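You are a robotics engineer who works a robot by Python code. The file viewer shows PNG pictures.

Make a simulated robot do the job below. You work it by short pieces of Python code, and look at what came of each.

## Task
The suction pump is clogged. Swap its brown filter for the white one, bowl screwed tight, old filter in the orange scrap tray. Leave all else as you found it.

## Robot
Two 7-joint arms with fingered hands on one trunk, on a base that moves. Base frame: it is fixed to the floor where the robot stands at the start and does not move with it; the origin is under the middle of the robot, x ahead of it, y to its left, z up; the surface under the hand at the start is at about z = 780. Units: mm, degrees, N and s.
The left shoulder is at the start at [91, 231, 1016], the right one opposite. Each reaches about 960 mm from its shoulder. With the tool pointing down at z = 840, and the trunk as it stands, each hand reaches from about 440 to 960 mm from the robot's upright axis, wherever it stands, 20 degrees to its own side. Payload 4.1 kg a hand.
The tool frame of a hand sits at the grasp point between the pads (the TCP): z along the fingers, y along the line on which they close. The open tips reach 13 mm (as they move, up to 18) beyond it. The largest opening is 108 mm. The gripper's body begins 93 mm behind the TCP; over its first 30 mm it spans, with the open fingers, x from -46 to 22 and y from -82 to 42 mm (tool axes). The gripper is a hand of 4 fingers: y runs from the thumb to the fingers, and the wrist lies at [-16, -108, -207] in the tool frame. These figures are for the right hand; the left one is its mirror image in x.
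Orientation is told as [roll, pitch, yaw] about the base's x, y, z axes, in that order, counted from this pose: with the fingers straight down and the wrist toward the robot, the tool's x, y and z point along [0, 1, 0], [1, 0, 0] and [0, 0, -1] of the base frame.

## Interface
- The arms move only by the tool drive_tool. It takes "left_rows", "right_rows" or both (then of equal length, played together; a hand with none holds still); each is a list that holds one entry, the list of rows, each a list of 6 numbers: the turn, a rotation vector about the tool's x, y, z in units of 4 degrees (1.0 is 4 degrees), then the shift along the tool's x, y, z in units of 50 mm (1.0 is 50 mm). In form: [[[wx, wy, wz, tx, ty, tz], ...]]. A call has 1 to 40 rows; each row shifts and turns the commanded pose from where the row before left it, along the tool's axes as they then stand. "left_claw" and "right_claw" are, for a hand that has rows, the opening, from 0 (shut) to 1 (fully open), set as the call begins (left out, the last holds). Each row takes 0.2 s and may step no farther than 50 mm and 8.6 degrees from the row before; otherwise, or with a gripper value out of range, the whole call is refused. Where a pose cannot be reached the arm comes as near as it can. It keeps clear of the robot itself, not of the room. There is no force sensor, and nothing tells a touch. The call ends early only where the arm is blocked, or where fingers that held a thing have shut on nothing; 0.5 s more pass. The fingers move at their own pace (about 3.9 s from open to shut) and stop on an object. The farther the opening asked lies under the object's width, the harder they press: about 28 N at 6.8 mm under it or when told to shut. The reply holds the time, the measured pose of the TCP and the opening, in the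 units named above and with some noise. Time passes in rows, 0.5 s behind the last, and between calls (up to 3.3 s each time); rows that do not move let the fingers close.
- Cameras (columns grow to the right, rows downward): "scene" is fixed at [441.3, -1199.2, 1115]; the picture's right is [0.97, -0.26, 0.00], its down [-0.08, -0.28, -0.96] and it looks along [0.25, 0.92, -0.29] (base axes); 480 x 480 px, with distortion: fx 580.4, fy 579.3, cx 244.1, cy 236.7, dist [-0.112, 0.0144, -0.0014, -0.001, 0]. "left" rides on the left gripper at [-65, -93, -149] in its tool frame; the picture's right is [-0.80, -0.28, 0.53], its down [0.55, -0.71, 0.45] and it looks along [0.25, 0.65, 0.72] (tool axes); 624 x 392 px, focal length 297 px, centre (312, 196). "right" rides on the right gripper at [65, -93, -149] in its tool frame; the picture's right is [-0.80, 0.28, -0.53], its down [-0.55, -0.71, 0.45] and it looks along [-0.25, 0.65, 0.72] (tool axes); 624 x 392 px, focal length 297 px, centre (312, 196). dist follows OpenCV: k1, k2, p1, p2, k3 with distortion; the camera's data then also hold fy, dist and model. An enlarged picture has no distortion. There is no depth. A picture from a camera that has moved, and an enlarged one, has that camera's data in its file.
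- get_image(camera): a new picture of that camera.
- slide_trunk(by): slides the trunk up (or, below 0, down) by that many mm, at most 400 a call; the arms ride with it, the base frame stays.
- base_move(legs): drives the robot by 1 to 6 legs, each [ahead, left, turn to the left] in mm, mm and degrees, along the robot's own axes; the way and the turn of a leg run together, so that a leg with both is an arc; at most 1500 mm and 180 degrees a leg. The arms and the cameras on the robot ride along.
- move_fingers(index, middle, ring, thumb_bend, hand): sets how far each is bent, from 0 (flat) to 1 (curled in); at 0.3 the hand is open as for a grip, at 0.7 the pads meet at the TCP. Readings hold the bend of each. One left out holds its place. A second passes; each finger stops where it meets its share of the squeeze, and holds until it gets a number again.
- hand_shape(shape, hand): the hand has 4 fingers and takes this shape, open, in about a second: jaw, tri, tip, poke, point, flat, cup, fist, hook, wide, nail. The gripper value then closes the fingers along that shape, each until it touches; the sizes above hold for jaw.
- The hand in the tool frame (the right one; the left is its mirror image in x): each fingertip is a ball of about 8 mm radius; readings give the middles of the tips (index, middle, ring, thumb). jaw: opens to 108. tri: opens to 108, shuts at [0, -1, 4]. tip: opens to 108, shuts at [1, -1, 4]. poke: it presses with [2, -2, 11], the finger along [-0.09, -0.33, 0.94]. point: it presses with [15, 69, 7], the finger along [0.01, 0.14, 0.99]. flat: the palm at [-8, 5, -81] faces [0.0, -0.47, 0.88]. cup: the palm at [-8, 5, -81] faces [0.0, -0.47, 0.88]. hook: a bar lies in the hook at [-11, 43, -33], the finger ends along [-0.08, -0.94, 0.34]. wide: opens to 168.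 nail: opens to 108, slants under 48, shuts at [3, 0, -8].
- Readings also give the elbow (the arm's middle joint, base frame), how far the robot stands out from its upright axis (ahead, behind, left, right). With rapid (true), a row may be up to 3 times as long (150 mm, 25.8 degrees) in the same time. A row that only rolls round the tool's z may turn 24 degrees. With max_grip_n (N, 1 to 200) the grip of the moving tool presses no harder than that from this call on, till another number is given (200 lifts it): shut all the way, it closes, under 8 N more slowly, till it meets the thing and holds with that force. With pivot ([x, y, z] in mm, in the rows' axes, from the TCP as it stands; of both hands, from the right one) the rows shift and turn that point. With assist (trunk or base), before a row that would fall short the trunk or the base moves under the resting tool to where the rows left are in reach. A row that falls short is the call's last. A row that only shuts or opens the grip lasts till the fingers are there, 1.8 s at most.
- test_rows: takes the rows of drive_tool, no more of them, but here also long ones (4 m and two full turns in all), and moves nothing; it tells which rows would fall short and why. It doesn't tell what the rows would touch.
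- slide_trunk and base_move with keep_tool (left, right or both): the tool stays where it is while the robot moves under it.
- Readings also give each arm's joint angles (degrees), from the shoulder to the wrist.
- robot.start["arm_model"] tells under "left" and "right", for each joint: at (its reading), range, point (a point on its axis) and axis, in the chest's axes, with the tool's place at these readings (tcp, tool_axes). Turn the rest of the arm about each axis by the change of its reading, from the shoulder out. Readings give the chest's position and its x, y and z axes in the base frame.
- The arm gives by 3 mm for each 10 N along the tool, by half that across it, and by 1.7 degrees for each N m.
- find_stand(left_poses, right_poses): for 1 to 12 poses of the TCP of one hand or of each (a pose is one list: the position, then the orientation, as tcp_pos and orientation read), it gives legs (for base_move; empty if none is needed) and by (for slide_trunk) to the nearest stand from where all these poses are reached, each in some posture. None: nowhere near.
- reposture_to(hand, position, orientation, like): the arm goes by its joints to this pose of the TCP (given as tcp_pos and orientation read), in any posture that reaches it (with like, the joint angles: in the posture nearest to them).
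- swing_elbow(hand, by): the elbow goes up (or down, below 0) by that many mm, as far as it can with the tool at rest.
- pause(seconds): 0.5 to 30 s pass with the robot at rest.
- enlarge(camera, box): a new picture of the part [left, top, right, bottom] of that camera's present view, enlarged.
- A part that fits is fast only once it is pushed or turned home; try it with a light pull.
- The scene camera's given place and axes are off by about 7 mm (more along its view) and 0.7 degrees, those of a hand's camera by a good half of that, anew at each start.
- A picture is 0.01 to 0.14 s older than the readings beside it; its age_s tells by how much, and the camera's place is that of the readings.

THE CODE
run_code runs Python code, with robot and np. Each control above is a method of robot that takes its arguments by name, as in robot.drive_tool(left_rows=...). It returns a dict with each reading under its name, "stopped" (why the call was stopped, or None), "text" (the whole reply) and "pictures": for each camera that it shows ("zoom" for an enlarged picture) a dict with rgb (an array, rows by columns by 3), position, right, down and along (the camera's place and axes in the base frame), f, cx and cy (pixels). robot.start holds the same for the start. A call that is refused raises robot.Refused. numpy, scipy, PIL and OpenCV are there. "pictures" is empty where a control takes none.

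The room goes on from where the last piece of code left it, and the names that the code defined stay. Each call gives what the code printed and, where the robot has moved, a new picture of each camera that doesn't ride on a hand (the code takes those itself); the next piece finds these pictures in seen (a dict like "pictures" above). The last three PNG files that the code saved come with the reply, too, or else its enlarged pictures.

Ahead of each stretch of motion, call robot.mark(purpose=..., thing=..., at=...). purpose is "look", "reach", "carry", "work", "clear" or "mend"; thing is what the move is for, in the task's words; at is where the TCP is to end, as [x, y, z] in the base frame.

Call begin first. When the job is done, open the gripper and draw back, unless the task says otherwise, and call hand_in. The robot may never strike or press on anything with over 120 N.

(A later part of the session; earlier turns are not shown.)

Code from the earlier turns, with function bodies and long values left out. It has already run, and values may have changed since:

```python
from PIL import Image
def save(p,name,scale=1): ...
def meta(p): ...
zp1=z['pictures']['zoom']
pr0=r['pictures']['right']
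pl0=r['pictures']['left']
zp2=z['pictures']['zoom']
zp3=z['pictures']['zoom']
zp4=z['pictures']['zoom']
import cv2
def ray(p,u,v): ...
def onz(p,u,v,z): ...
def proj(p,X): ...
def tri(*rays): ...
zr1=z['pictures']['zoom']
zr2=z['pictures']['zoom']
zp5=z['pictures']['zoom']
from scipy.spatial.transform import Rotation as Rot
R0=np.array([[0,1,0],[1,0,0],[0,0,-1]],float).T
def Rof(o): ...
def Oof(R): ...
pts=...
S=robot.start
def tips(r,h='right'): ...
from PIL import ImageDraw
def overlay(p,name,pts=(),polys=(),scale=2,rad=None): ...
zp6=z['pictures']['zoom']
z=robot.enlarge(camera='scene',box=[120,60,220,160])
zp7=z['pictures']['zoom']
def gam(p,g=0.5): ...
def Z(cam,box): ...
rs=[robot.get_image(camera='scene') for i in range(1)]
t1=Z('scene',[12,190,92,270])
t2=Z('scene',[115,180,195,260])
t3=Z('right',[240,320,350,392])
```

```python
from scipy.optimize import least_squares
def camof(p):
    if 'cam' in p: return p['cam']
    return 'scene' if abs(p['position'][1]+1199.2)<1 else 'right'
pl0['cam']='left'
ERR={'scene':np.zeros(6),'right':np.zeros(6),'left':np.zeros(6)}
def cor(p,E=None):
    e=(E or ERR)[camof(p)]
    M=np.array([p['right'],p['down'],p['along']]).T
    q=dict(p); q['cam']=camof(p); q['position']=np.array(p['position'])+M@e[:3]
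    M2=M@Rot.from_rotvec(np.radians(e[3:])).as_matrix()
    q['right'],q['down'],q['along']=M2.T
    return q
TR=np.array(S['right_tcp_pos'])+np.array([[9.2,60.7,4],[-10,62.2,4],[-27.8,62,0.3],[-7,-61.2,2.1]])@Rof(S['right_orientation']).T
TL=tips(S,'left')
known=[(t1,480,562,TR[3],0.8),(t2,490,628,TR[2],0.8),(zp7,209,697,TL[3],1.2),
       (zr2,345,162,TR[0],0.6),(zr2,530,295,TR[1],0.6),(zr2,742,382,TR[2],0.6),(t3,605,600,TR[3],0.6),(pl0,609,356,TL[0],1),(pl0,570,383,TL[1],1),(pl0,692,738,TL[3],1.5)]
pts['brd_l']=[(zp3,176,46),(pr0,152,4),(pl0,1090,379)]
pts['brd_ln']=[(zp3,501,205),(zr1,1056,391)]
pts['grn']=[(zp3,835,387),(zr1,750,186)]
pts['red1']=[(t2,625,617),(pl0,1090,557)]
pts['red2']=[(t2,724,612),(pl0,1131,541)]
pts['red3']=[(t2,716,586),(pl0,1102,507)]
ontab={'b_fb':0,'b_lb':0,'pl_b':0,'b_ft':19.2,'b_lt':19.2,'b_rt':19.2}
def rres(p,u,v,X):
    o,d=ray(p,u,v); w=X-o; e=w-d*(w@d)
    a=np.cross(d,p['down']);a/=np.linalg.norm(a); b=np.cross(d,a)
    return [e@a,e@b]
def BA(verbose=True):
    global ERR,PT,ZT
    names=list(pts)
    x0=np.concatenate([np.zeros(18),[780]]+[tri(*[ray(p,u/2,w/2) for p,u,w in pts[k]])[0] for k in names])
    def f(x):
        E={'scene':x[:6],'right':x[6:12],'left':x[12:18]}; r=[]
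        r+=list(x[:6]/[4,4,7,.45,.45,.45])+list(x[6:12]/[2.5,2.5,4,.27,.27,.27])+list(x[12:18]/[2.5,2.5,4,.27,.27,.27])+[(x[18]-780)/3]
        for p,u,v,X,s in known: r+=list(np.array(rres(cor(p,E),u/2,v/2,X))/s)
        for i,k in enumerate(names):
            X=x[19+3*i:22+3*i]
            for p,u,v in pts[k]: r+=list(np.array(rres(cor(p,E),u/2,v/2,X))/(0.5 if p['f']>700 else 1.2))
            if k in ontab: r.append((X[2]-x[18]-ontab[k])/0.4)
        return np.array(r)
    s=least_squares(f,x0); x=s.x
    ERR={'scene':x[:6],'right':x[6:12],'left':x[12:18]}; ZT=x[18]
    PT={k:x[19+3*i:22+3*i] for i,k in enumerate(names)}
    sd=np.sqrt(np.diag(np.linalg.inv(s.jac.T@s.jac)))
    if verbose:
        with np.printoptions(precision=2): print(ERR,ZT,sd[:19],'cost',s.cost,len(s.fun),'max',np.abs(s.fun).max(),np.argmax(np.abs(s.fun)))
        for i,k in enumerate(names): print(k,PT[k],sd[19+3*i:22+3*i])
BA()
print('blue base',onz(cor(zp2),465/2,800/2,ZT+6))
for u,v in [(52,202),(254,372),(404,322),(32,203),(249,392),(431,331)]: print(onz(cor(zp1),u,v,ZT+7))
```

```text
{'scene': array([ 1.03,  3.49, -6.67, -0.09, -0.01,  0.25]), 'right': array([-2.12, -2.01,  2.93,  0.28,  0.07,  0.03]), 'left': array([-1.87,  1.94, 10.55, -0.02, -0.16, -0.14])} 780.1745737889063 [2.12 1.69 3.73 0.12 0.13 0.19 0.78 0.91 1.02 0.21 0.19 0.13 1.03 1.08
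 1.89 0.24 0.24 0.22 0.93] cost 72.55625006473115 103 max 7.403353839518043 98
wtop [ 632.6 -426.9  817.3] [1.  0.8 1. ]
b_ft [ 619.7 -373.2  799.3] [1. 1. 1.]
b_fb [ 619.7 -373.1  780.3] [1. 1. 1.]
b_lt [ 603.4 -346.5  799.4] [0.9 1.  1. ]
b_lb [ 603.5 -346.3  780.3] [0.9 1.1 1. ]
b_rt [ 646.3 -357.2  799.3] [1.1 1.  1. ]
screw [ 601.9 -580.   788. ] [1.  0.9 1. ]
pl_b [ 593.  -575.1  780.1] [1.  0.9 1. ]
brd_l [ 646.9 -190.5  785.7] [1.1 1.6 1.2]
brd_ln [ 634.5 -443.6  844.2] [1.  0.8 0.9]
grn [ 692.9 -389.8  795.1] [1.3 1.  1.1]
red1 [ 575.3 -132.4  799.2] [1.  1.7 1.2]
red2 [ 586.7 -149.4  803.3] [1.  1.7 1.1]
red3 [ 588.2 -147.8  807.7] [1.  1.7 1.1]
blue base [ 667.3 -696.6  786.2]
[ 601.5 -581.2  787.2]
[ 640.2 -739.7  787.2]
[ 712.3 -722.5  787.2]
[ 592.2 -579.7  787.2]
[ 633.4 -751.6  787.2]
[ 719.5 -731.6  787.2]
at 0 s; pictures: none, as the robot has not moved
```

```python
for k in ['brd_ln','grn','red1','red2','red3']: pts.pop(k)
BA()
for u,v in [(625,617),(724,612),(716,586),(617,592)]: print(onz(cor(t2),u/2,v/2,ZT+23.7))
for u,v in [(1063,523), (1102,507), (1131,541), (1090,557)]: print(onz(cor(pl0),u/2,v/2,ZT+23.7))
zl1=Z('left',[490,160,624,340]); zl1['cam']='left'; save(zl1,'a.png',2)
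zs8=Z('scene',[200,85,460,345]); save(zs8,'b.png',2)
zr3=Z('right',[0,0,170,110]); save(zr3,'c.png',2)
```

```text
{'scene': array([-0.58,  3.87, -6.5 , -0.07,  0.11,  0.24]), 'right': array([-2.4 , -2.25,  3.15,  0.23,  0.17,  0.09]), 'left': array([-2.22,  1.83,  5.81, -0.13, -0.01,  0.07])} 780.2830960121328 [2.17 1.72 3.84 0.12 0.13 0.19 0.78 0.92 1.04 0.21 0.19 0.13 1.04 1.1
 2.12 0.25 0.24 0.23 0.94] cost 11.510024819930688 83 max 1.5366587055908039 30
wtop [ 632.8 -427.4  817.4] [1.  0.8 1. ]
b_ft [ 620.  -373.7  799.4] [1. 1. 1.]
b_fb [ 620.  -373.6  780.5] [1. 1. 1.]
b_lt [ 603.7 -347.   799.5] [0.9 1.1 1. ]
b_lb [ 603.9 -346.8  780.4] [1.  1.1 1. ]
b_rt [ 646.6 -357.7  799.4] [1.1 1.1 1. ]
screw [ 601.8 -580.4  788.1] [1.  0.9 1. ]
pl_b [ 592.9 -575.5  780.2] [1.  0.9 1. ]
brd_l [ 646.8 -192.5  786.2] [1.1 1.7 1.2]
[ 573.6 -149.5  804. ]
[ 589.2 -151.   804. ]
[ 590.2 -135.7  804. ]
[ 574.4 -134.8  804. ]
[ 589.8 -134.3  804. ]
[ 588.6 -150.6  804. ]
[ 572.2 -149.5  804. ]
[ 573.4 -133.2  804. ]
at 0 s; pictures: a.png, b.png, c.png
```

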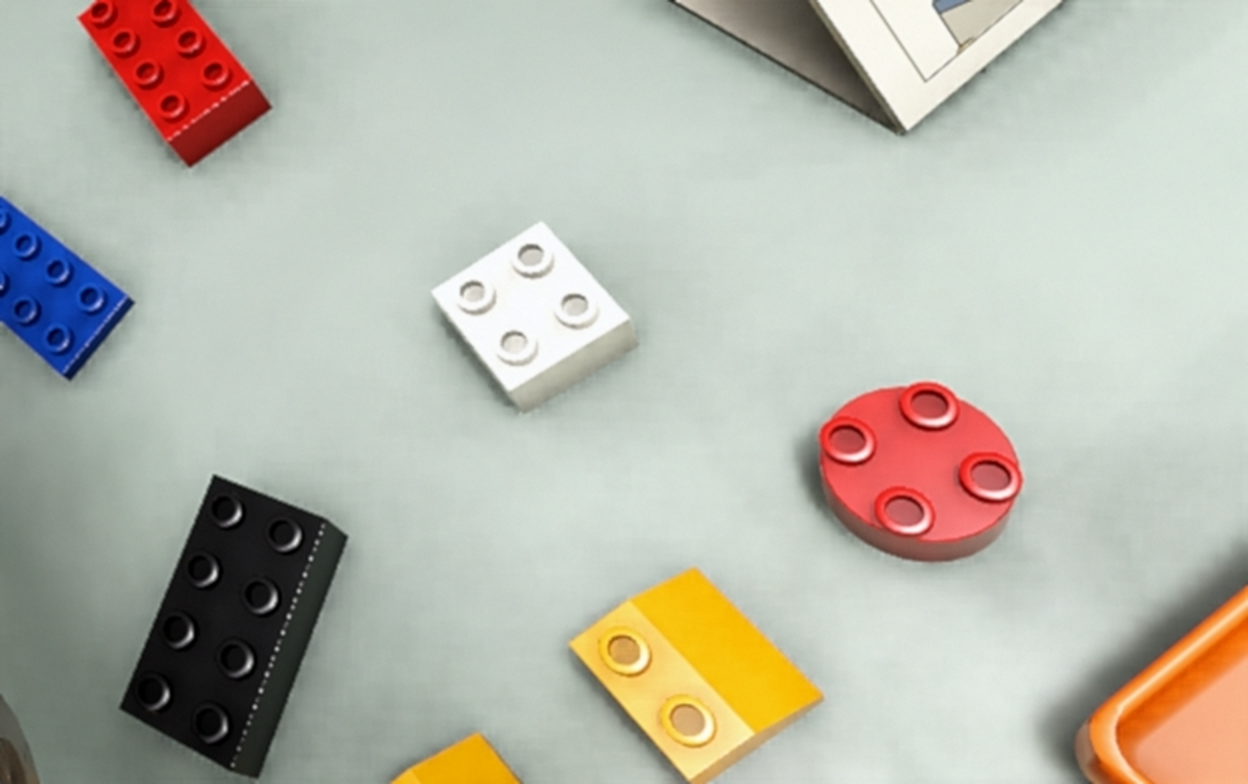

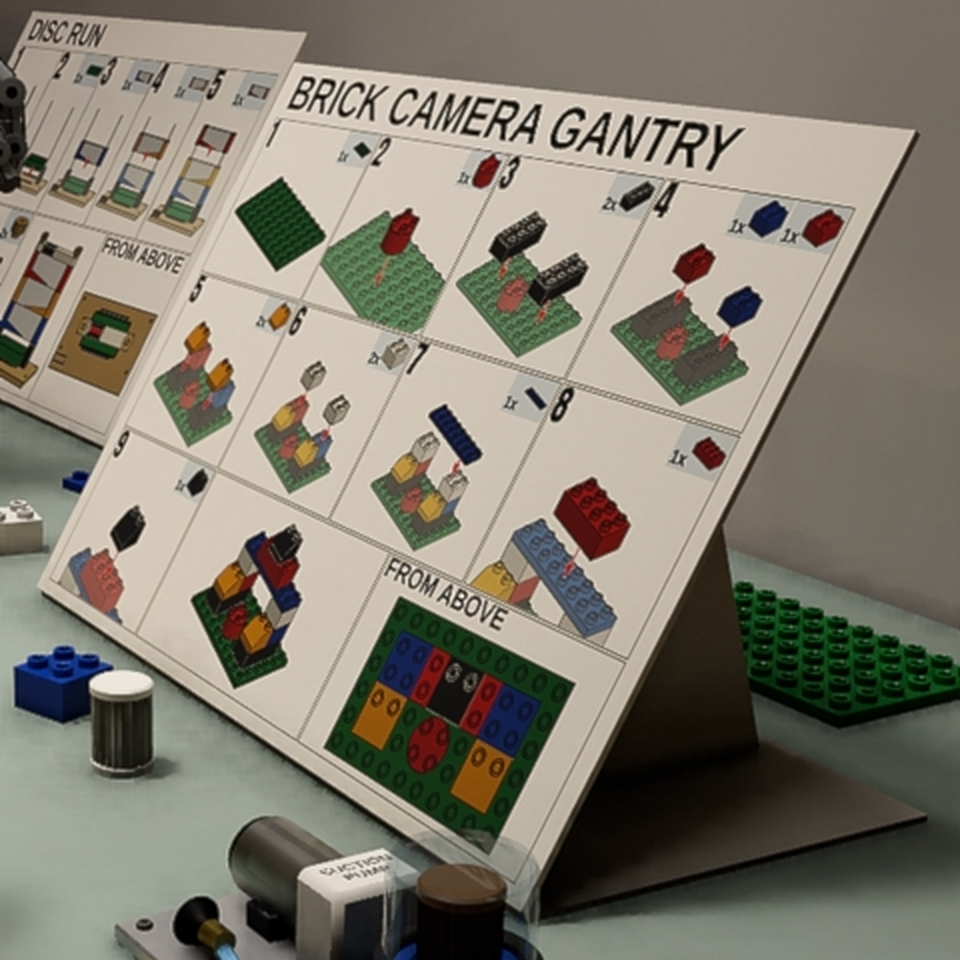

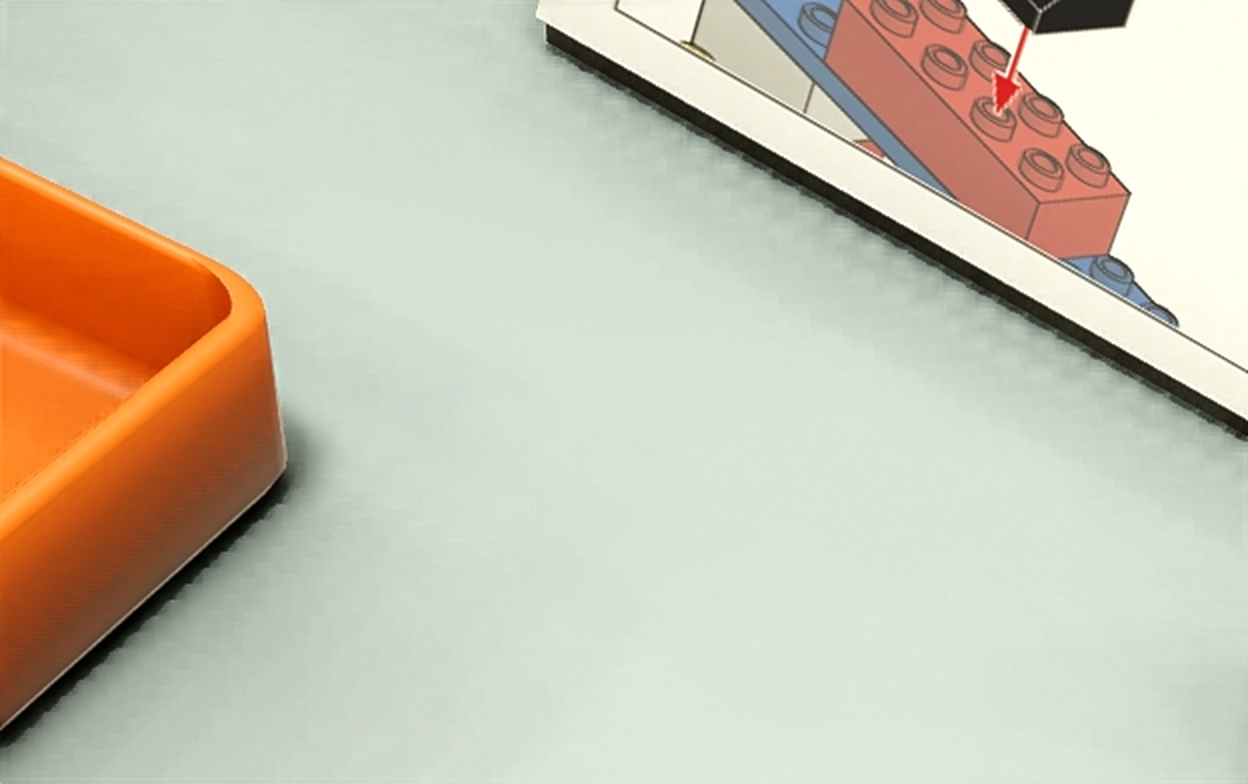

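```python
pts['red1']=[(t2,625,617),(zl1,991,474)]
pts['red2']=[(t2,724,612),(zl1,929,403)]
pts['red3']=[(t2,716,586),(zl1,847,437)]
pts['red4']=[(t2,617,592),(zl1,905,509)]
pts['brd_l']=[(zp3,176,46),(zr3,536,17),(zl1,905,132)]
pts['brd_ln']=[(zs8,298,739),(zr1,1059,393)]
pts['grn']=[(zp3,835,387),(zr1,750,186)]
pts.pop('grn')
BA()
def circ(c,r,z,n=64):
    t=np.linspace(0,2*np.pi,n+1); return np.stack([c[0]+r*np.cos(t),c[1]+r*np.sin(t),np.full(n+1,z)],1)
def fitc(p,uv,z=None,c=None,r=None,sc=2,z0=820):
    q=cor(p); uv=np.array(uv,float)/sc
    if c is None:
        P=np.array([onz(q,u,v,z)[:2] for u,v in uv])
        s=least_squares(lambda x:np.linalg.norm(P-x[:2],axis=1)-(x[2] if r is None else r),[*P.mean(0),15]); return s.x,np.abs(s.fun).max()
    s=least_squares(lambda x:np.array([np.linalg.norm(onz(q,u,v,x[0])[:2]-c[:2]) for u,v in uv])-(x[1] if r is None else r),[z0,20]); return s.x,np.abs(s.fun).max()
# plate top height
o,d=ray(cor(zp5),106/2,445/2); t=np.linalg.norm(PT['pl_b'][:2]-o[:2])/np.linalg.norm(d[:2]); print('plate top',o+t*d)
base=[(203,790),(225,845),(280,890),(370,925),(470,935),(560,926),(650,897),(705,858),(727,815)]
for zz in (785,786,787): print(zz,fitc(zp2,base,z=zz))
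C=fitc(zp2,base,z=ZT+6)[0]
print('ring bottom',fitc(zp2,[(203,575),(250,630),(330,670),(420,691),(500,696),(600,686),(690,655),(745,605)],c=C))
print('ring top',fitc(zp2,[(200,430),(245,497),(315,537),(405,563),(505,572),(605,565),(685,540),(740,500),(758,455)],c=C))
print('brown top',fitc(zp2,[(343,180),(380,140),(480,122),(580,143),(630,190),(590,232),(490,247),(390,226)],c=C))
print('bowl top',fitc(zp2,[(236,130),(275,60),(380,18),(500,10),(620,35),(715,90),(747,160)],c=C,z0=850))
print('white top',fitc(zr1,[(768,430),(785,389),(828,376),(890,394),(935,440),(946,485),(925,523),(885,532),(825,515),(782,472)],z=PT['wtop'][2]))
print('white top',fitc(zp3,[(351,368),(385,338),(457,326),(530,338),(563,368),(530,395),(457,406),(385,395)],z=PT['wtop'][2]))
print('white base',fitc(zp3,[(357,655),(390,676),(460,686),(530,673),(566,645)],z=ZT))
print('white base',fitc(zr1,[(671,597),(690,640),(730,672),(780,685),(820,672)],z=ZT))
print('board bottom right',onz(cor(zp2),680/2,282/2,786.2))
A_=PT['brd_l'];B_=onz(cor(zp2),680/2,282/2,786.2); e=(B_-A_)/np.linalg.norm(B_-A_)
for X,(u,v) in ((A_,(296,62)),(B_,(915,129))):
    o,d=ray(cor(zs8),u/2,v/2); print('top',o+d*((X-o)@e)/(d@e))
print('tray bottom',[onz(cor(zp4),u/2,v/2,ZT) for u,v in [(148,528),(298,676),(757,600)]])
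for zz in (804,806,808): print('tray top',[onz(cor(zp4),u/2,v/2,zz) for u,v in [(128,378),(290,537),(757,458),(560,318)]])
print('table edge',[onz(cor(pr0),u/2,v/2,ZT) for u,v in [(0,379),(650,578),(940,664)]])
```

```text
{'scene': array([-0.41,  4.  , -5.57, -0.07,  0.09,  0.29]), 'right': array([-2.46, -2.14,  3.06,  0.25,  0.18,  0.1 ]), 'left': array([-2.21,  1.83,  5.67, -0.13, -0.02,  0.05])} 780.3908610866132 [2.12 1.68 3.76 0.12 0.13 0.19 0.76 0.9  1.01 0.21 0.18 0.12 1.04 1.1
 1.86 0.24 0.23 0.22 0.9 ] cost 12.052234600703837 103 max 1.478952386389994 30
wtop [ 632.7 -427.4  817.5] [1.  0.8 1. ]
b_ft [ 619.9 -373.7  799.5] [1.  0.9 0.9]
b_fb [ 619.9 -373.6  780.6] [1.  0.9 1. ]
b_lt [ 603.6 -347.   799.6] [0.9 1.  0.9]
b_lb [ 603.8 -346.8  780.5] [0.9 1.  0.9]
b_rt [ 646.5 -357.7  799.5] [1.1 1.  1. ]
screw [ 601.6 -580.4  788.2] [1.  0.9 1. ]
pl_b [ 592.8 -575.4  780.3] [1.  0.9 0.9]
brd_l [ 646.5 -192.3  786.1] [1.1 1.5 1.1]
red1 [ 573.4 -150.1  804.2] [1.  1.7 1.1]
red2 [ 589.1 -151.   804.1] [1.  1.7 1.1]
red3 [ 590.2 -135.2  803.9] [1.  1.7 1.1]
red4 [ 574.3 -134.3  803.9] [1.  1.7 1.1]
brd_ln [ 702.3 -446.6  792.3] [1.3 0.9 1.1]
plate top [ 593.1 -575.5  786.2]
785 (array([ 667.2, -693.6,   23.9]), np.float64(0.708925697217758))
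786 (array([ 666.5, -695.2,   23.8]), np.float64(0.706762917610078))
787 (array([ 665.8, -696.8,   23.7]), np.float64(0.7046001377855937))
ring bottom (array([810.8,  24.9]), np.float64(0.4864133007926448))
ring top (array([823.,  25.]), np.float64(0.6138480400778654))
brown top (array([847.9,  12.7]), np.float64(0.6360918400159328))
bowl top (array([854.3,  22.6]), np.float64(1.3925924209842684))
white top (array([ 632.8, -427.6,   13.4]), np.float64(0.5994263528432207))
white top (array([ 632.9, -427. ,   13.6]), np.float64(0.7432069589592505))
white base (array([ 632.8, -426.7,   13.2]), np.float64(0.27170725360542036))
white base (array([ 632.7, -427.5,   12.7]), np.float64(0.09030147963314761))
board bottom right [ 729.9 -605.2  786.2]
top [ 794.2 -162.3 1045.6]
top [ 875.6 -575.7 1045.6]
tray bottom [array([ 446.9, -156.9,  780.4]), array([ 470.1, -251.8,  780.4]), array([ 555. , -232.5,  780.4])]
tray top [array([ 445.6, -132.9,  804. ]), array([ 470.8, -243.7,  804. ]), array([ 557.8, -219.7,  804. ]), array([ 531.8, -113.3,  804. ])]
tray top [array([ 445.5, -139.9,  806. ]), array([ 470.6, -250. ,  806. ]), array([ 557., -226.,  806.]), array([ 531.2, -120.4,  806. ])]
tray top [array([ 445.5, -146.8,  808. ]), array([ 470.4, -256.2,  808. ]), array([ 556.2, -232.4,  808. ]), array([ 530.6, -127.5,  808. ])]
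table edge [array([ 440.2, -301.4,  780.4]), array([ 507.6, -589.8,  780.4]), array([ 569.2, -844.3,  780.4])]
at 0 s; pictures: none, as the robot has not moved
```

```python
AM=S['arm_model']
def fk(h,q,full=False):
    m=AM[h]; R=np.eye(3); t=np.zeros(3); P=[];Ax=[]
    for i in range(7):
        a=np.array(m['axis'][i]); a=a/np.linalg.norm(a); p=np.array(m['point'][i])
        P.append(R@p+t); Ax.append(R@a)
        Ri=Rot.from_rotvec(a*np.radians(q[i]-m['at'][i])).as_matrix()
        t=R@(p-Ri@p)+t; R=R@Ri
    x=R@np.array(m['tcp'])+t; Rt=R@np.array(m['tool_axes']).T
    return (x,Rt,np.array(P),np.array(Ax)) if full else (x,Rt)
def ik(h,x,R,q0,it=60,mid=0.0):
    rg=np.array(AM[h]['range']); q=np.array(q0,float)
    for k in range(it):
        xx,RR,P,Ax=fk(h,q,True)
        e=np.concatenate([(x-xx)/300,Rot.from_matrix(R@RR.T).as_rotvec()])
        if np.linalg.norm(e)<1e-3 and k>3: return q,True
        J=np.concatenate([np.cross(Ax,xx-P).T/300,Ax.T])
        u=(q-rg.mean(1))/((rg[:,1]-rg[:,0])/2)
        Jp=J.T@np.linalg.inv(J@J.T+1e-3*np.eye(6))
        dq=Jp@e+((np.eye(7)-Jp@J)@(-0.15*u**5) if k<4 else 0)
        dq*=min(1,0.3/np.abs(dq).max())
        q=np.clip(q+np.degrees(dq),rg[:,0]+2,rg[:,1]-2)
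    return q,False
def tochest(X,R,st):
    Rb=Rot.from_euler('z',st[2],degrees=True).as_matrix()
    return Rb.T@(np.array(X)-[st[0],st[1],0])-np.array([4,0,990.4+st[3]]),Rb.T@R
def yawrange(st,X,h='right',y0=None,pr=False):
    if y0 is None: y0=0
    q,ok=ik(h,*tochest(X,Rof([0,0,y0]),st),AM[h]['at'],200)
    if not ok: return None
    out=[]
    for s in (-1,1):
        qq=q;y=y0
        while abs(y-y0)<260:
            q2,ok=ik(h,*tochest(X,Rof([0,0,y+10*s]),st),qq,25)
            if not ok or np.abs(q2-qq).max()>40: break
            qq=q2;y+=10*s
            if pr and y%30==0: print(y,qq,fk(h,qq,True)[2][3])
        out.append(y)
    return out
XB=np.array([666.3,-695.8,846])
for st in [(0,0,0,0),(0,-300,0,0),(0,-300,0,200),(0,-450,0,0),(0,-450,0,200),(80,-400,0,0),(80,-400,0,200),(80,-400,0,300),(80,-400,0,400),(120,-450,0,300),(120,-450,0,400),(80,-400,13,300),(100,-350,13,300)]:
    print(st,yawrange(st,XB))
print(robot.find_stand(right_poses=[[*XB,0,0,y] for y in (-120,-60,0,60,120)]+[[632.8,-427.3,812,0,0,0],[500,-190,815,0,0,20]])['text'])
```

```text
(0, 0, 0, 0) None
(0, -300, 0, 0) [-10, 30]
(0, -300, 0, 200) None
(0, -450, 0, 0) None
(0, -450, 0, 200) None
(80, -400, 0, 0) [-10, 70]
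(80, -400, 0, 200) None
(80, -400, 0, 300) [-70, 230]
(80, -400, 0, 400) [-170, 210]
(120, -450, 0, 300) [-50, 250]
(120, -450, 0, 400) [-130, 260]
(80, -400, 13, 300) [-60, 240]
(100, -350, 13, 300) [-70, 230]
legs: [[150.0, -300.0, 0.0]]
by: 0.0
at 0 s; pictures: scene
```

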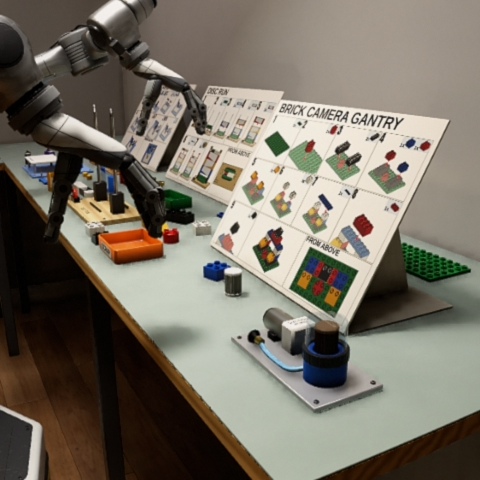

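```python
import time
def rodr(a,th):
    K=np.array([[0,-a[2],a[1]],[a[2],0,-a[0]],[-a[1],a[0],0]]); return np.eye(3)+np.sin(th)*K+(1-np.cos(th))*K@K
MM={h:dict(a=np.array(AM[h]['axis'])/np.linalg.norm(AM[h]['axis'],axis=1)[:,None],p=np.array(AM[h]['point']),at=np.array(AM[h]['at']),tcp=np.array(AM[h]['tcp']),R=Rot.from_matrix(np.array(AM[h]['tool_axes']).T).as_matrix(),rg=np.array(AM[h]['range'])) for h in AM}
def fk(h,q,full=False):
    m=MM[h]; R=np.eye(3); t=np.zeros(3); P=[];Ax=[]
    for i in range(7):
        a=m['a'][i]; p=m['p'][i]
        P.append(R@p+t); Ax.append(R@a)
        Ri=rodr(a,np.radians(q[i]-m['at'][i]))
        t=R@(p-Ri@p)+t; R=R@Ri
    x=R@m['tcp']+t; Rt=R@m['R']
    return (x,Rt,np.array(P),np.array(Ax)) if full else (x,Rt)
def ik(h,x,R,q0,it=60):
    rg=MM[h]['rg']; q=np.array(q0,float); half=(rg[:,1]-rg[:,0])/2
    for k in range(it):
        xx,RR,P,Ax=fk(h,q,True)
        e=np.concatenate([(x-xx)/300,Rot.from_matrix(R@RR.T).as_rotvec()])
        if np.linalg.norm(e)<2e-3 and k>2: return q,True
        J=np.concatenate([np.cross(Ax,xx-P).T/300,Ax.T])
        u=(q-rg.mean(1))/half; w=np.ones(7)
        for _ in range(3):
            Jw=J*w; Jp=Jw.T@np.linalg.inv(Jw@Jw.T+1e-3*np.eye(6))
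            dq=w*(Jp@e+((np.eye(7)-Jp@Jw)@(-0.1*u**7*w) if k<2 else 0))
            dq*=min(1,0.25/(np.abs(dq).max()+1e-9)); qn=q+np.degrees(dq)
            bad=(qn<rg[:,0]+3)|(qn>rg[:,1]-3)
            if not bad.any(): break
            w[bad]=0
        q=np.clip(qn,rg[:,0]+3,rg[:,1]-3)
    return q,False
def walk(h,q,x1,R1,n=12):
    x0,R0_=fk(h,q); rv=Rot.from_matrix(R1@R0_.T).as_rotvec()
    for s in np.linspace(0,1,n+1)[1:]:
        q,ok=ik(h,x0+(x1-x0)*s,Rot.from_rotvec(rv*s).as_matrix()@R0_,q,30)
        if not ok: break
    return q,ok
def yawrange(st,X,h='right',y0=0,pr=False):
    q,ok=walk(h,MM[h]['at'],*tochest(X,Rof([0,0,y0]),st))
    if not ok: return None
    if pr: print(y0,q)
    out=[]
    for s in (-1,1):
        qq=q;y=y0
        while abs(y-y0)<260:
            q2,ok=ik(h,*tochest(X,Rof([0,0,y+10*s]),st),qq,25)
            if not ok or np.abs(q2-qq).max()>30: break
            qq=q2;y+=10*s
            if pr and y%30==0: print(y,qq,fk(h,qq,True)[2][3])
        out.append(y)
    return out
t=time.time()
for b in [(0,0,0),(0,-300,0),(0,-450,0),(80,-400,0),(150,-300,0),(150,-400,0),(150,-500,0)]:
    print(b,[yawrange((*b,tz),XB) for tz in (0,100,200,300,400)])
print(time.time()-t)
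print(yawrange((130,-400,0,200),XB,pr=True))
```

```text
(0, 0, 0) [None, None, [-110, 20], [-100, 0], None]
(0, -300, 0) [[-30, 40], None, None, None, None]
(0, -450, 0) [None, None, None, None, None]
(80, -400, 0) [[-30, 30], None, None, None, [-170, 50]]
(150, -300, 0) [[-100, 120], [-60, 90], [-100, 230], [-70, 230], [-200, 40]]
(150, -400, 0) [[-50, 30], [-20, 80], None, [-90, 260], [-200, 260]]
(150, -500, 0) [None, None, None, None, None]
0.9903619289398193
None
at 0 s; pictures: none, as the robot has not moved
```

```python
def ik(h,x,R,q0,it=30):
    rg=MM[h]['rg']; half=(rg[:,1]-rg[:,0])/2; q0=np.clip(q0,rg[:,0]+3.1,rg[:,1]-3.1)
    def f(q):
        xx,RR=fk(h,q); u=(q-rg.mean(1))/half
        return np.concatenate([(xx-x),300*Rot.from_matrix(RR@R.T).as_rotvec(),0.02*(q-q0),0.6*u**3])
    def jac(q):
        xx,RR,P,Ax=fk(h,q,True); u=(q-rg.mean(1))/half
        return np.concatenate([np.cross(Ax,xx-P).T*np.pi/180,300*Ax.T*np.pi/180,0.02*np.eye(7),np.diag(1.8*u**2/half)])
    s=least_squares(f,q0,jac,bounds=(rg[:,0]+3,rg[:,1]-3),max_nfev=it)
    return s.x,np.linalg.norm(s.fun[:6])<1
t=time.time()
for b in [(0,0,0),(0,-300,0),(0,-450,0),(80,-400,0),(150,-300,0),(150,-400,0),(150,-500,0)]:
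    print(b,[yawrange((*b,tz),XB) for tz in (0,100,200,300,400)])
print(time.time()-t)
print(yawrange((130,-400,0,200),XB,pr=True))
def rows_to(p0,Ra,p1,Rb,n):
    rv=Rot.from_matrix(Ra.T@Rb).as_rotvec(); rows=[]; R=Ra
    for i in range(n):
        rows.append([*(np.degrees(rv)/n/4),*(R.T@(np.array(p1)-p0)/n/50)]); R=R@Rot.from_rotvec(rv/n).as_matrix()
    return [[float(a) for a in r] for r in rows]
p0=np.array(S['right_tcp_pos']);Ra=Rof(S['right_orientation'])
r1=rows_to(p0,Ra,[536,-296,846],Ra,6)
print(robot.test_rows(right_rows=[r1+[[0,0,5,0,0,0]]*12])['text'])
print(robot.test_rows(right_rows=[r1+[[0,0,-5,0,0,0]]*12])['text'])
```

```text
(0, 0, 0) [None, [-120, 30], [-110, 20], [-100, 10], None]
(0, -300, 0) [[-30, 40], None, None, None, [-120, 80]]
(0, -450, 0) [None, None, None, None, None]
(80, -400, 0) [[-30, 80], None, None, None, [-170, 210]]
(150, -300, 0) [[-100, 120], [-100, 220], [-100, 230], [-220, 230], [-200, 220]]
(150, -400, 0) [[-60, 110], [-20, 80], None, [-120, 260], [-200, 260]]
(150, -500, 0) [None, None, None, None, None]
6.235704660415649
None
right hand would fall short: row 13, 14, 15, 16, 17, 18 (row 13: joint 3, 7 at its end (1 is at the shoulder); short by 3.0 mm and 8.0 degrees; another posture of the arm reaches the last pose; with assist the robot looks for a place from which the rows are in reach)
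right fingertips at the last pose, as now bent (base frame): [[495.0, -246.0, 842.0], [511.0, -236.0, 842.0], [526.0, -227.0, 846.0], [570.0, -344.0, 844.0]]
every row is in reach
right fingertips at the last pose, as now bent (base frame): [[510.0, -352.0, 842.0], [493.0, -343.0, 842.0], [478.0, -334.0, 846.0], [557.0, -238.0, 844.0]]
at 0 s; pictures: scene
```

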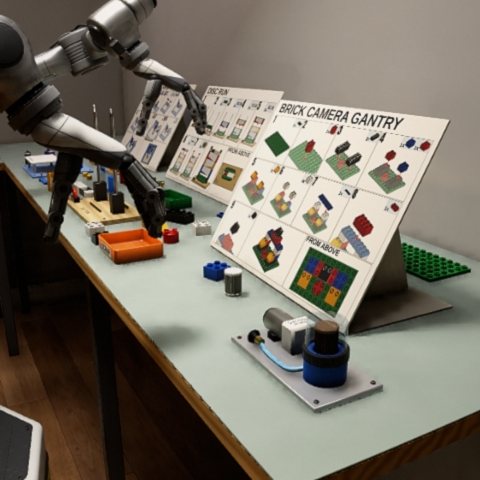

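```python
def chain(p,y,way):
    rows=[]
    for p1,y1,n in way:
        for i in range(n):
            R=Rof([0,0,y+(y1-y)*i/n]); rows.append([0,0,float(-(y1-y)/n/4),*[float(a) for a in R.T@(np.array(p1)-p)/n/50]])
        p=np.array(p1,float);y=y1
    return rows
for st in [(90,-330,150),(90,-400,150),(90,-400,250),(60,-400,150),(110,-350,200)]:
    o=np.array(st); X=XB-o
    print(st)
    print('  -',robot.test_rows(right_rows=[chain(p0,0,[(X,0,4),(X,-180,12)])])['text'].split('\n')[0][:170])
    print('  +',robot.test_rows(right_rows=[chain(p0,0,[(X,-90,4),(X,240,22)])])['text'].split('\n')[0][:170])
    print('  t',robot.test_rows(right_rows=[chain(p0,0,[(X,15,4),(np.array([500,-190,880])-o,60,8),(np.array([500,-190,810])-o,60,2),(np.array([633,-427,810])-o,15,5),(X,15,5)])])['text'].split('\n')[0][:170])
zs9=Z('scene',[0,260,220,480]); save(gam(zs9),'a.png',2)
save(gam(pr0,0.6),'b.png',2)
```

```text
(90, -330, 150)
  - right hand would fall short: row 12, 13, 14, 15, 16 (row 12: joint 6, 7 at its end (1 is at the shoulder); short by 1.0 mm and 10.0 degrees; another posture of the arm re
  + right hand would fall short: row 26 (row 26: joint 6, 7 at its end (1 is at the shoulder); short by 1.0 mm and 9.0 degrees; another posture of the arm reaches the last po
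  t every row is in reach
(90, -400, 150)
  - right hand would fall short: row 11, 12, 13, 14, 15, 16 (row 11: joint 6, 7 at its end (1 is at the shoulder); short by 1.0 mm and 5.0 degrees; another posture of the arm
  + every row is in reach
  t every row is in reach
(90, -400, 250)
  - right hand would fall short: row 12, 13, 14, 15, 16 (row 12: joint 6, 7 at its end (1 is at the shoulder); short by 2.0 mm and 16.0 degrees; another posture of the arm re
  + every row is in reach
  t every row is in reach
(60, -400, 150)
  - right hand would fall short: row 12, 13, 14, 15, 16 (row 12: joint 6, 7 at its end (1 is at the shoulder); short by 2.0 mm and 15.0 degrees; another posture of the arm re
  + right hand would fall short: row 26 (row 26: joint 6, 7 at its end (1 is at the shoulder); short by 2.0 mm and 4.0 degrees; another posture of the arm reaches the last po
  t every row is in reach
(110, -350, 200)
  - right hand would fall short: row 12, 13, 14, 15, 16 (row 12: the arm would meet the robot's body; short by 2.0 mm and 15.0 degrees; another posture of the arm reaches the
  + every row is in reach
  t every row is in reach
at 0 s; pictures: scene, a.png, b.png
```

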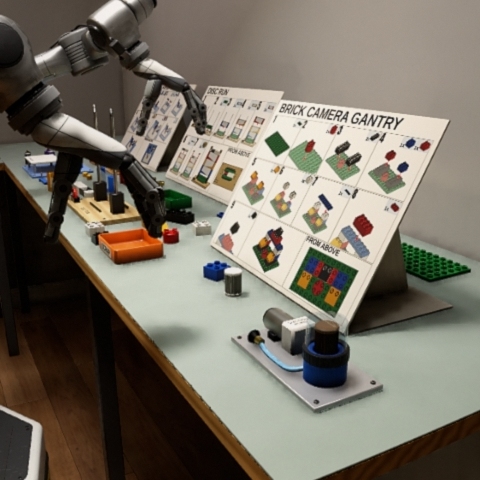

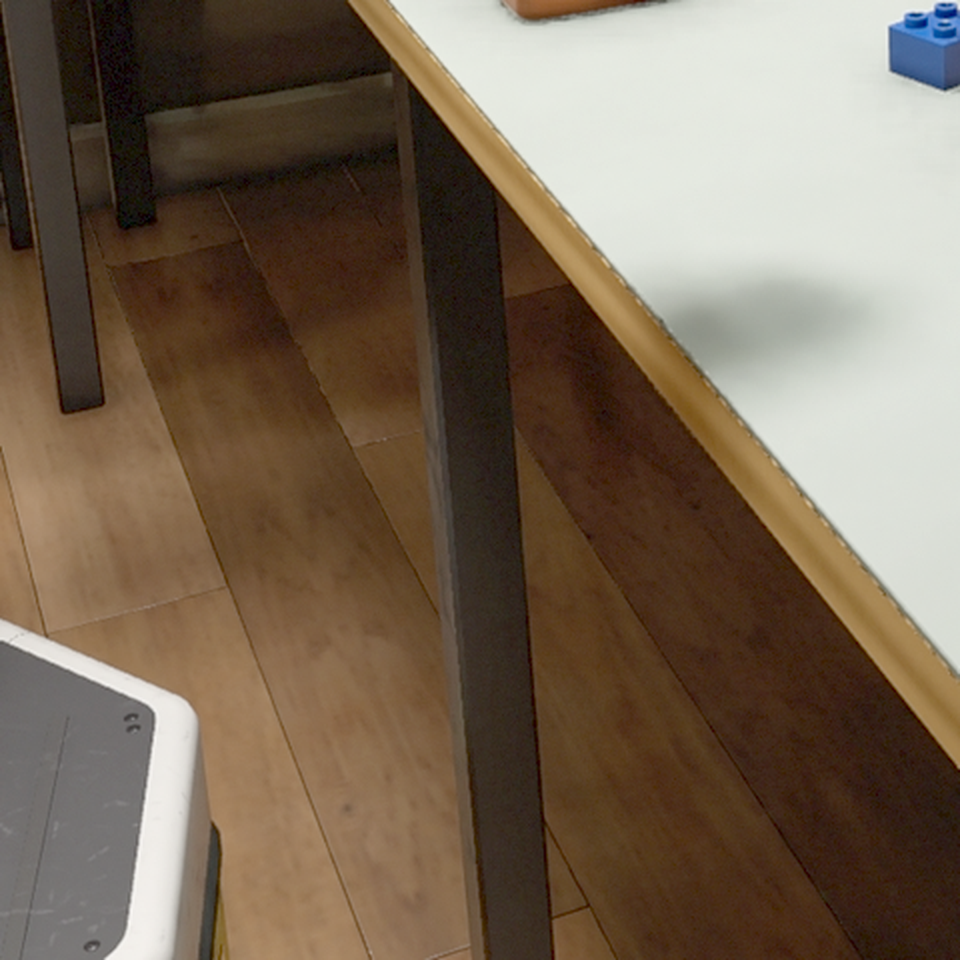

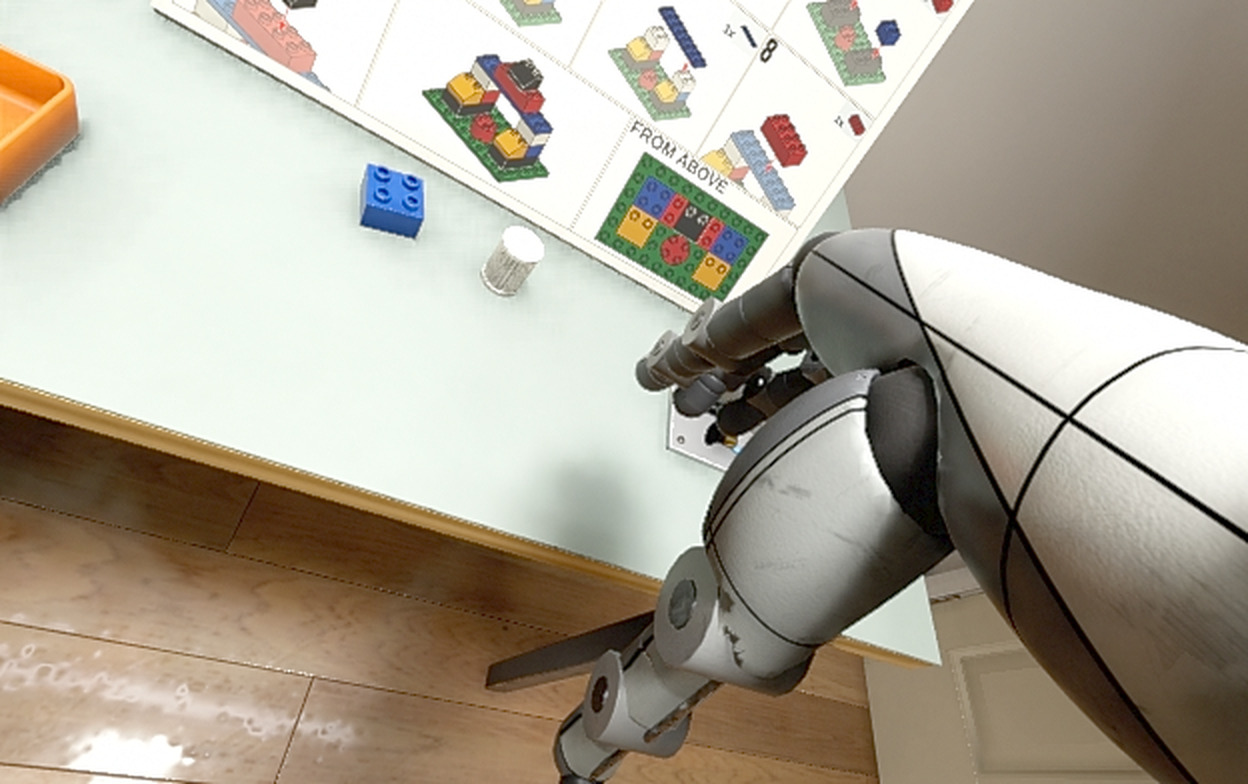

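```python
print('legs',onz(cor(zs9),392/2,62/2,755),onz(cor(pr0),487/2,686/2,0),'wall',onz(cor(pr0),868/2,700/2,0))
def show(r,h='right'):
    print('t',r.get('time_s'),'stopped',r['stopped'])
    for k in ('tcp_pos','orientation','opening','bend','fingertips','joint angles','elbow'): print('  ',k,r.get(h+'_'+k))
robot.mark(purpose='reach',thing='bowl of the suction pump',at=[540,-895,916])
r=robot.slide_trunk(by=150,keep_tool='right'); show(r); print(r['left_tcp_pos'])
if r['stopped'] is None and r['left_tcp_pos'][2]>1100:
    r=robot.base_move(legs=[[90,-390,0]]); print(r['text'])
pr1=robot.get_image(camera='right')['pictures']['right']; save(pr1,'a.png',2)
```

```text
legs [ 416.9 -212.3  755. ] [ 595.2 -772.2    0. ] wall [  941.9 -1688.1     0. ]
t 2.8 stopped None
   tcp_pos [449.2, -504.6, 915.8]
   orientation [0.2, 0.1, -0.1]
   opening 107.8
   bend [0.3, 0.3, 0.3, 0.3]
   fingertips [[9.8, 60.4, 4.1], [-10.1, 62.4, 4.0], [-27.6, 61.7, 0.7], [-7.0, -61.4, 2.3]]
   joint angles [-31.1, 82.9, 23.5, 134.3, 60.6, -57.9, 39.1]
   elbow [8.8, -618.0, 1115.2]
[605.1, -16.1, 1128.3]
time_s: 6.1
left_tcp_pos: [694.3, -407.3, 1128.1]
left_orientation: [0.1, 0.1, -0.4]
left_opening: 107.7
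left_shape: jaw
left_bend: [0.3, 0.3, 0.3, 0.3]
left_fingertips: [[-8.2, 60.6, 3.3], [10.0, 61.8, 3.2], [27.4, 62.4, -0.7], [7.1, -60.2, 1.4]]
left_joint angles: [103.1, 41.1, -65.2, 92.3, -106.4, 91.9, -108.0]
left_elbow: [534.1, -63.6, 1292.4]
right_tcp_pos: [533.8, -894.6, 914.3]
right_orientation: [0.1, 0.1, -0.4]
right_opening: 107.8
right_shape: jaw
right_bend: [0.3, 0.3, 0.3, 0.3]
right_fingertips: [[9.8, 60.4, 4.1], [-10.1, 62.4, 4.0], [-27.6, 61.7, 0.7], [-7.0, -61.4, 2.3]]
right_joint angles: [-31.1, 82.9, 23.6, 134.4, 60.7, -57.9, 39.1]
right_elbow: [93.9, -1005.9, 1113.4]
trunk travel left (down, up): [-646.0, 294.0]
robot x, y, heading: [89.8, -387.1, -0.1]
stands out: [688.0, 289.0, 393.0, 693.0]
chest position: [92.3, -388.5, 1138.7]
chest axes: [[1.0, -0.0076, -0.003], [0.0076, 1.0, 0.0016], [0.003, -0.0016, 1.0]]
at 6 s; pictures: scene, a.png
```

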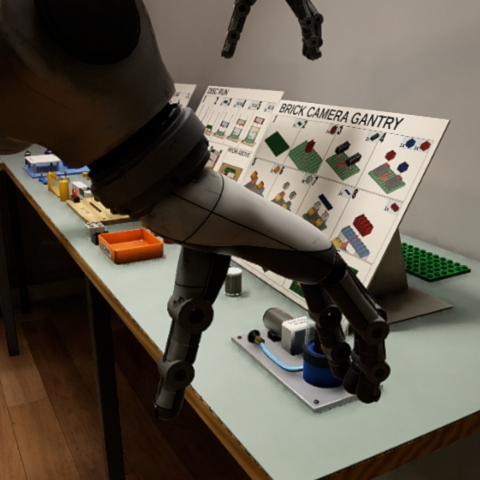

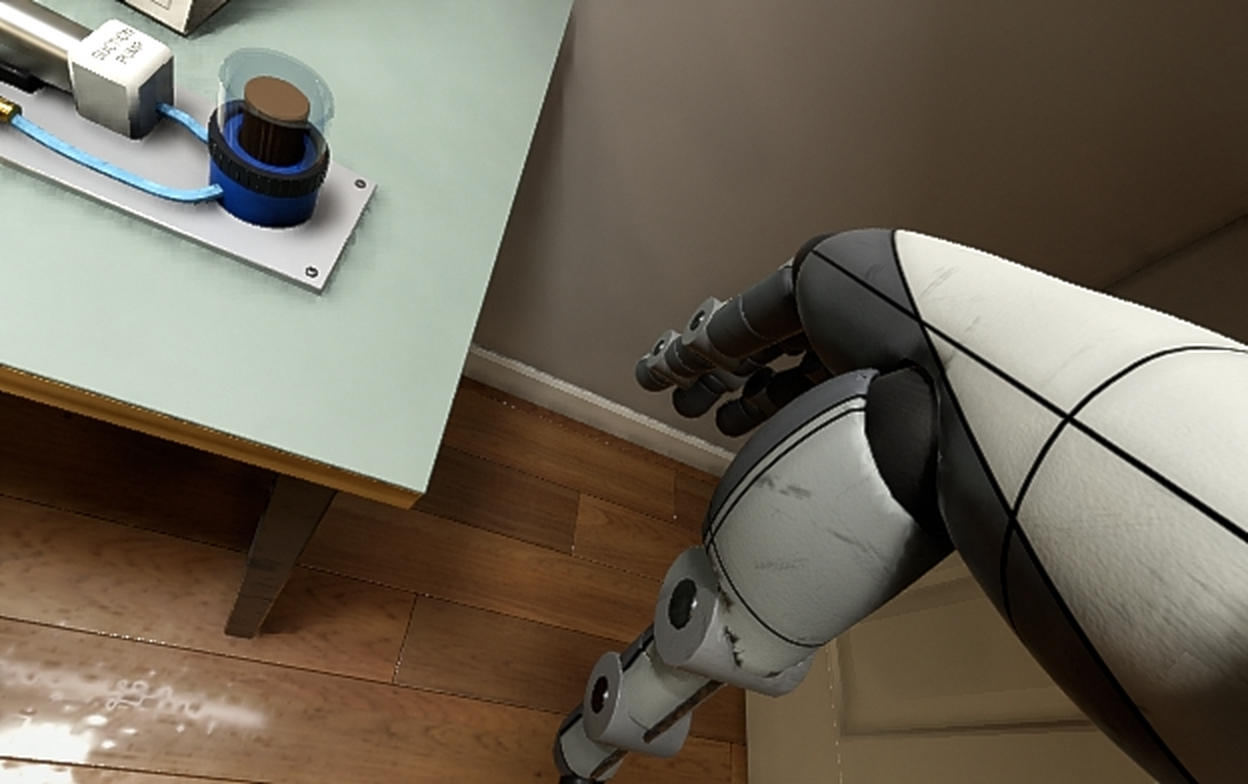

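```python
S1=r
zr4=Z('right',[80,10,200,150]); overlay(cor(zr4),'a.png',polys=[circ(C,24,ZT+6),circ(C,25,811),circ(C,25,823),circ(C,13,848),circ(C,22.5,855)])
TR1=np.array(S1['right_tcp_pos'])+np.array([[9.2,60.7,4],[-10,62.2,4],[-27.8,62,0.3],[-7,-61.2,2.1]])@Rof(S1['right_orientation']).T
t4=Z('scene',[125,350,215,440]); overlay(cor(gam(t4)),'b.png',TR1,rad=8)
t5=Z('scene',[305,325,395,415]); overlay(cor(gam(t5)),'c.png',TR1,rad=7.3)
print(meta(zr4),meta(pr1))
```

```text
{'position': array([ 439.6, -827.1, 1065.3]), 'right': array([ 0.3, -0.8,  0.5]), 'down': array([-0.7, -0.5, -0.4]), 'along': array([ 0.6, -0.3, -0.7]), 'f': 831.1, 'cx': 793.6, 'cy': 520.8, 'age_s': 0.04} {'position': array([ 439.6, -827.1, 1065.3]), 'right': array([ 0.3, -0.8,  0.5]), 'down': array([-0.7, -0.5, -0.4]), 'along': array([ 0.6, -0.3, -0.7]), 'f': 296.8, 'cx': 312.0, 'cy': 196.0, 'age_s': 0.04}
at 6 s; pictures: a.png, b.png, c.png
```

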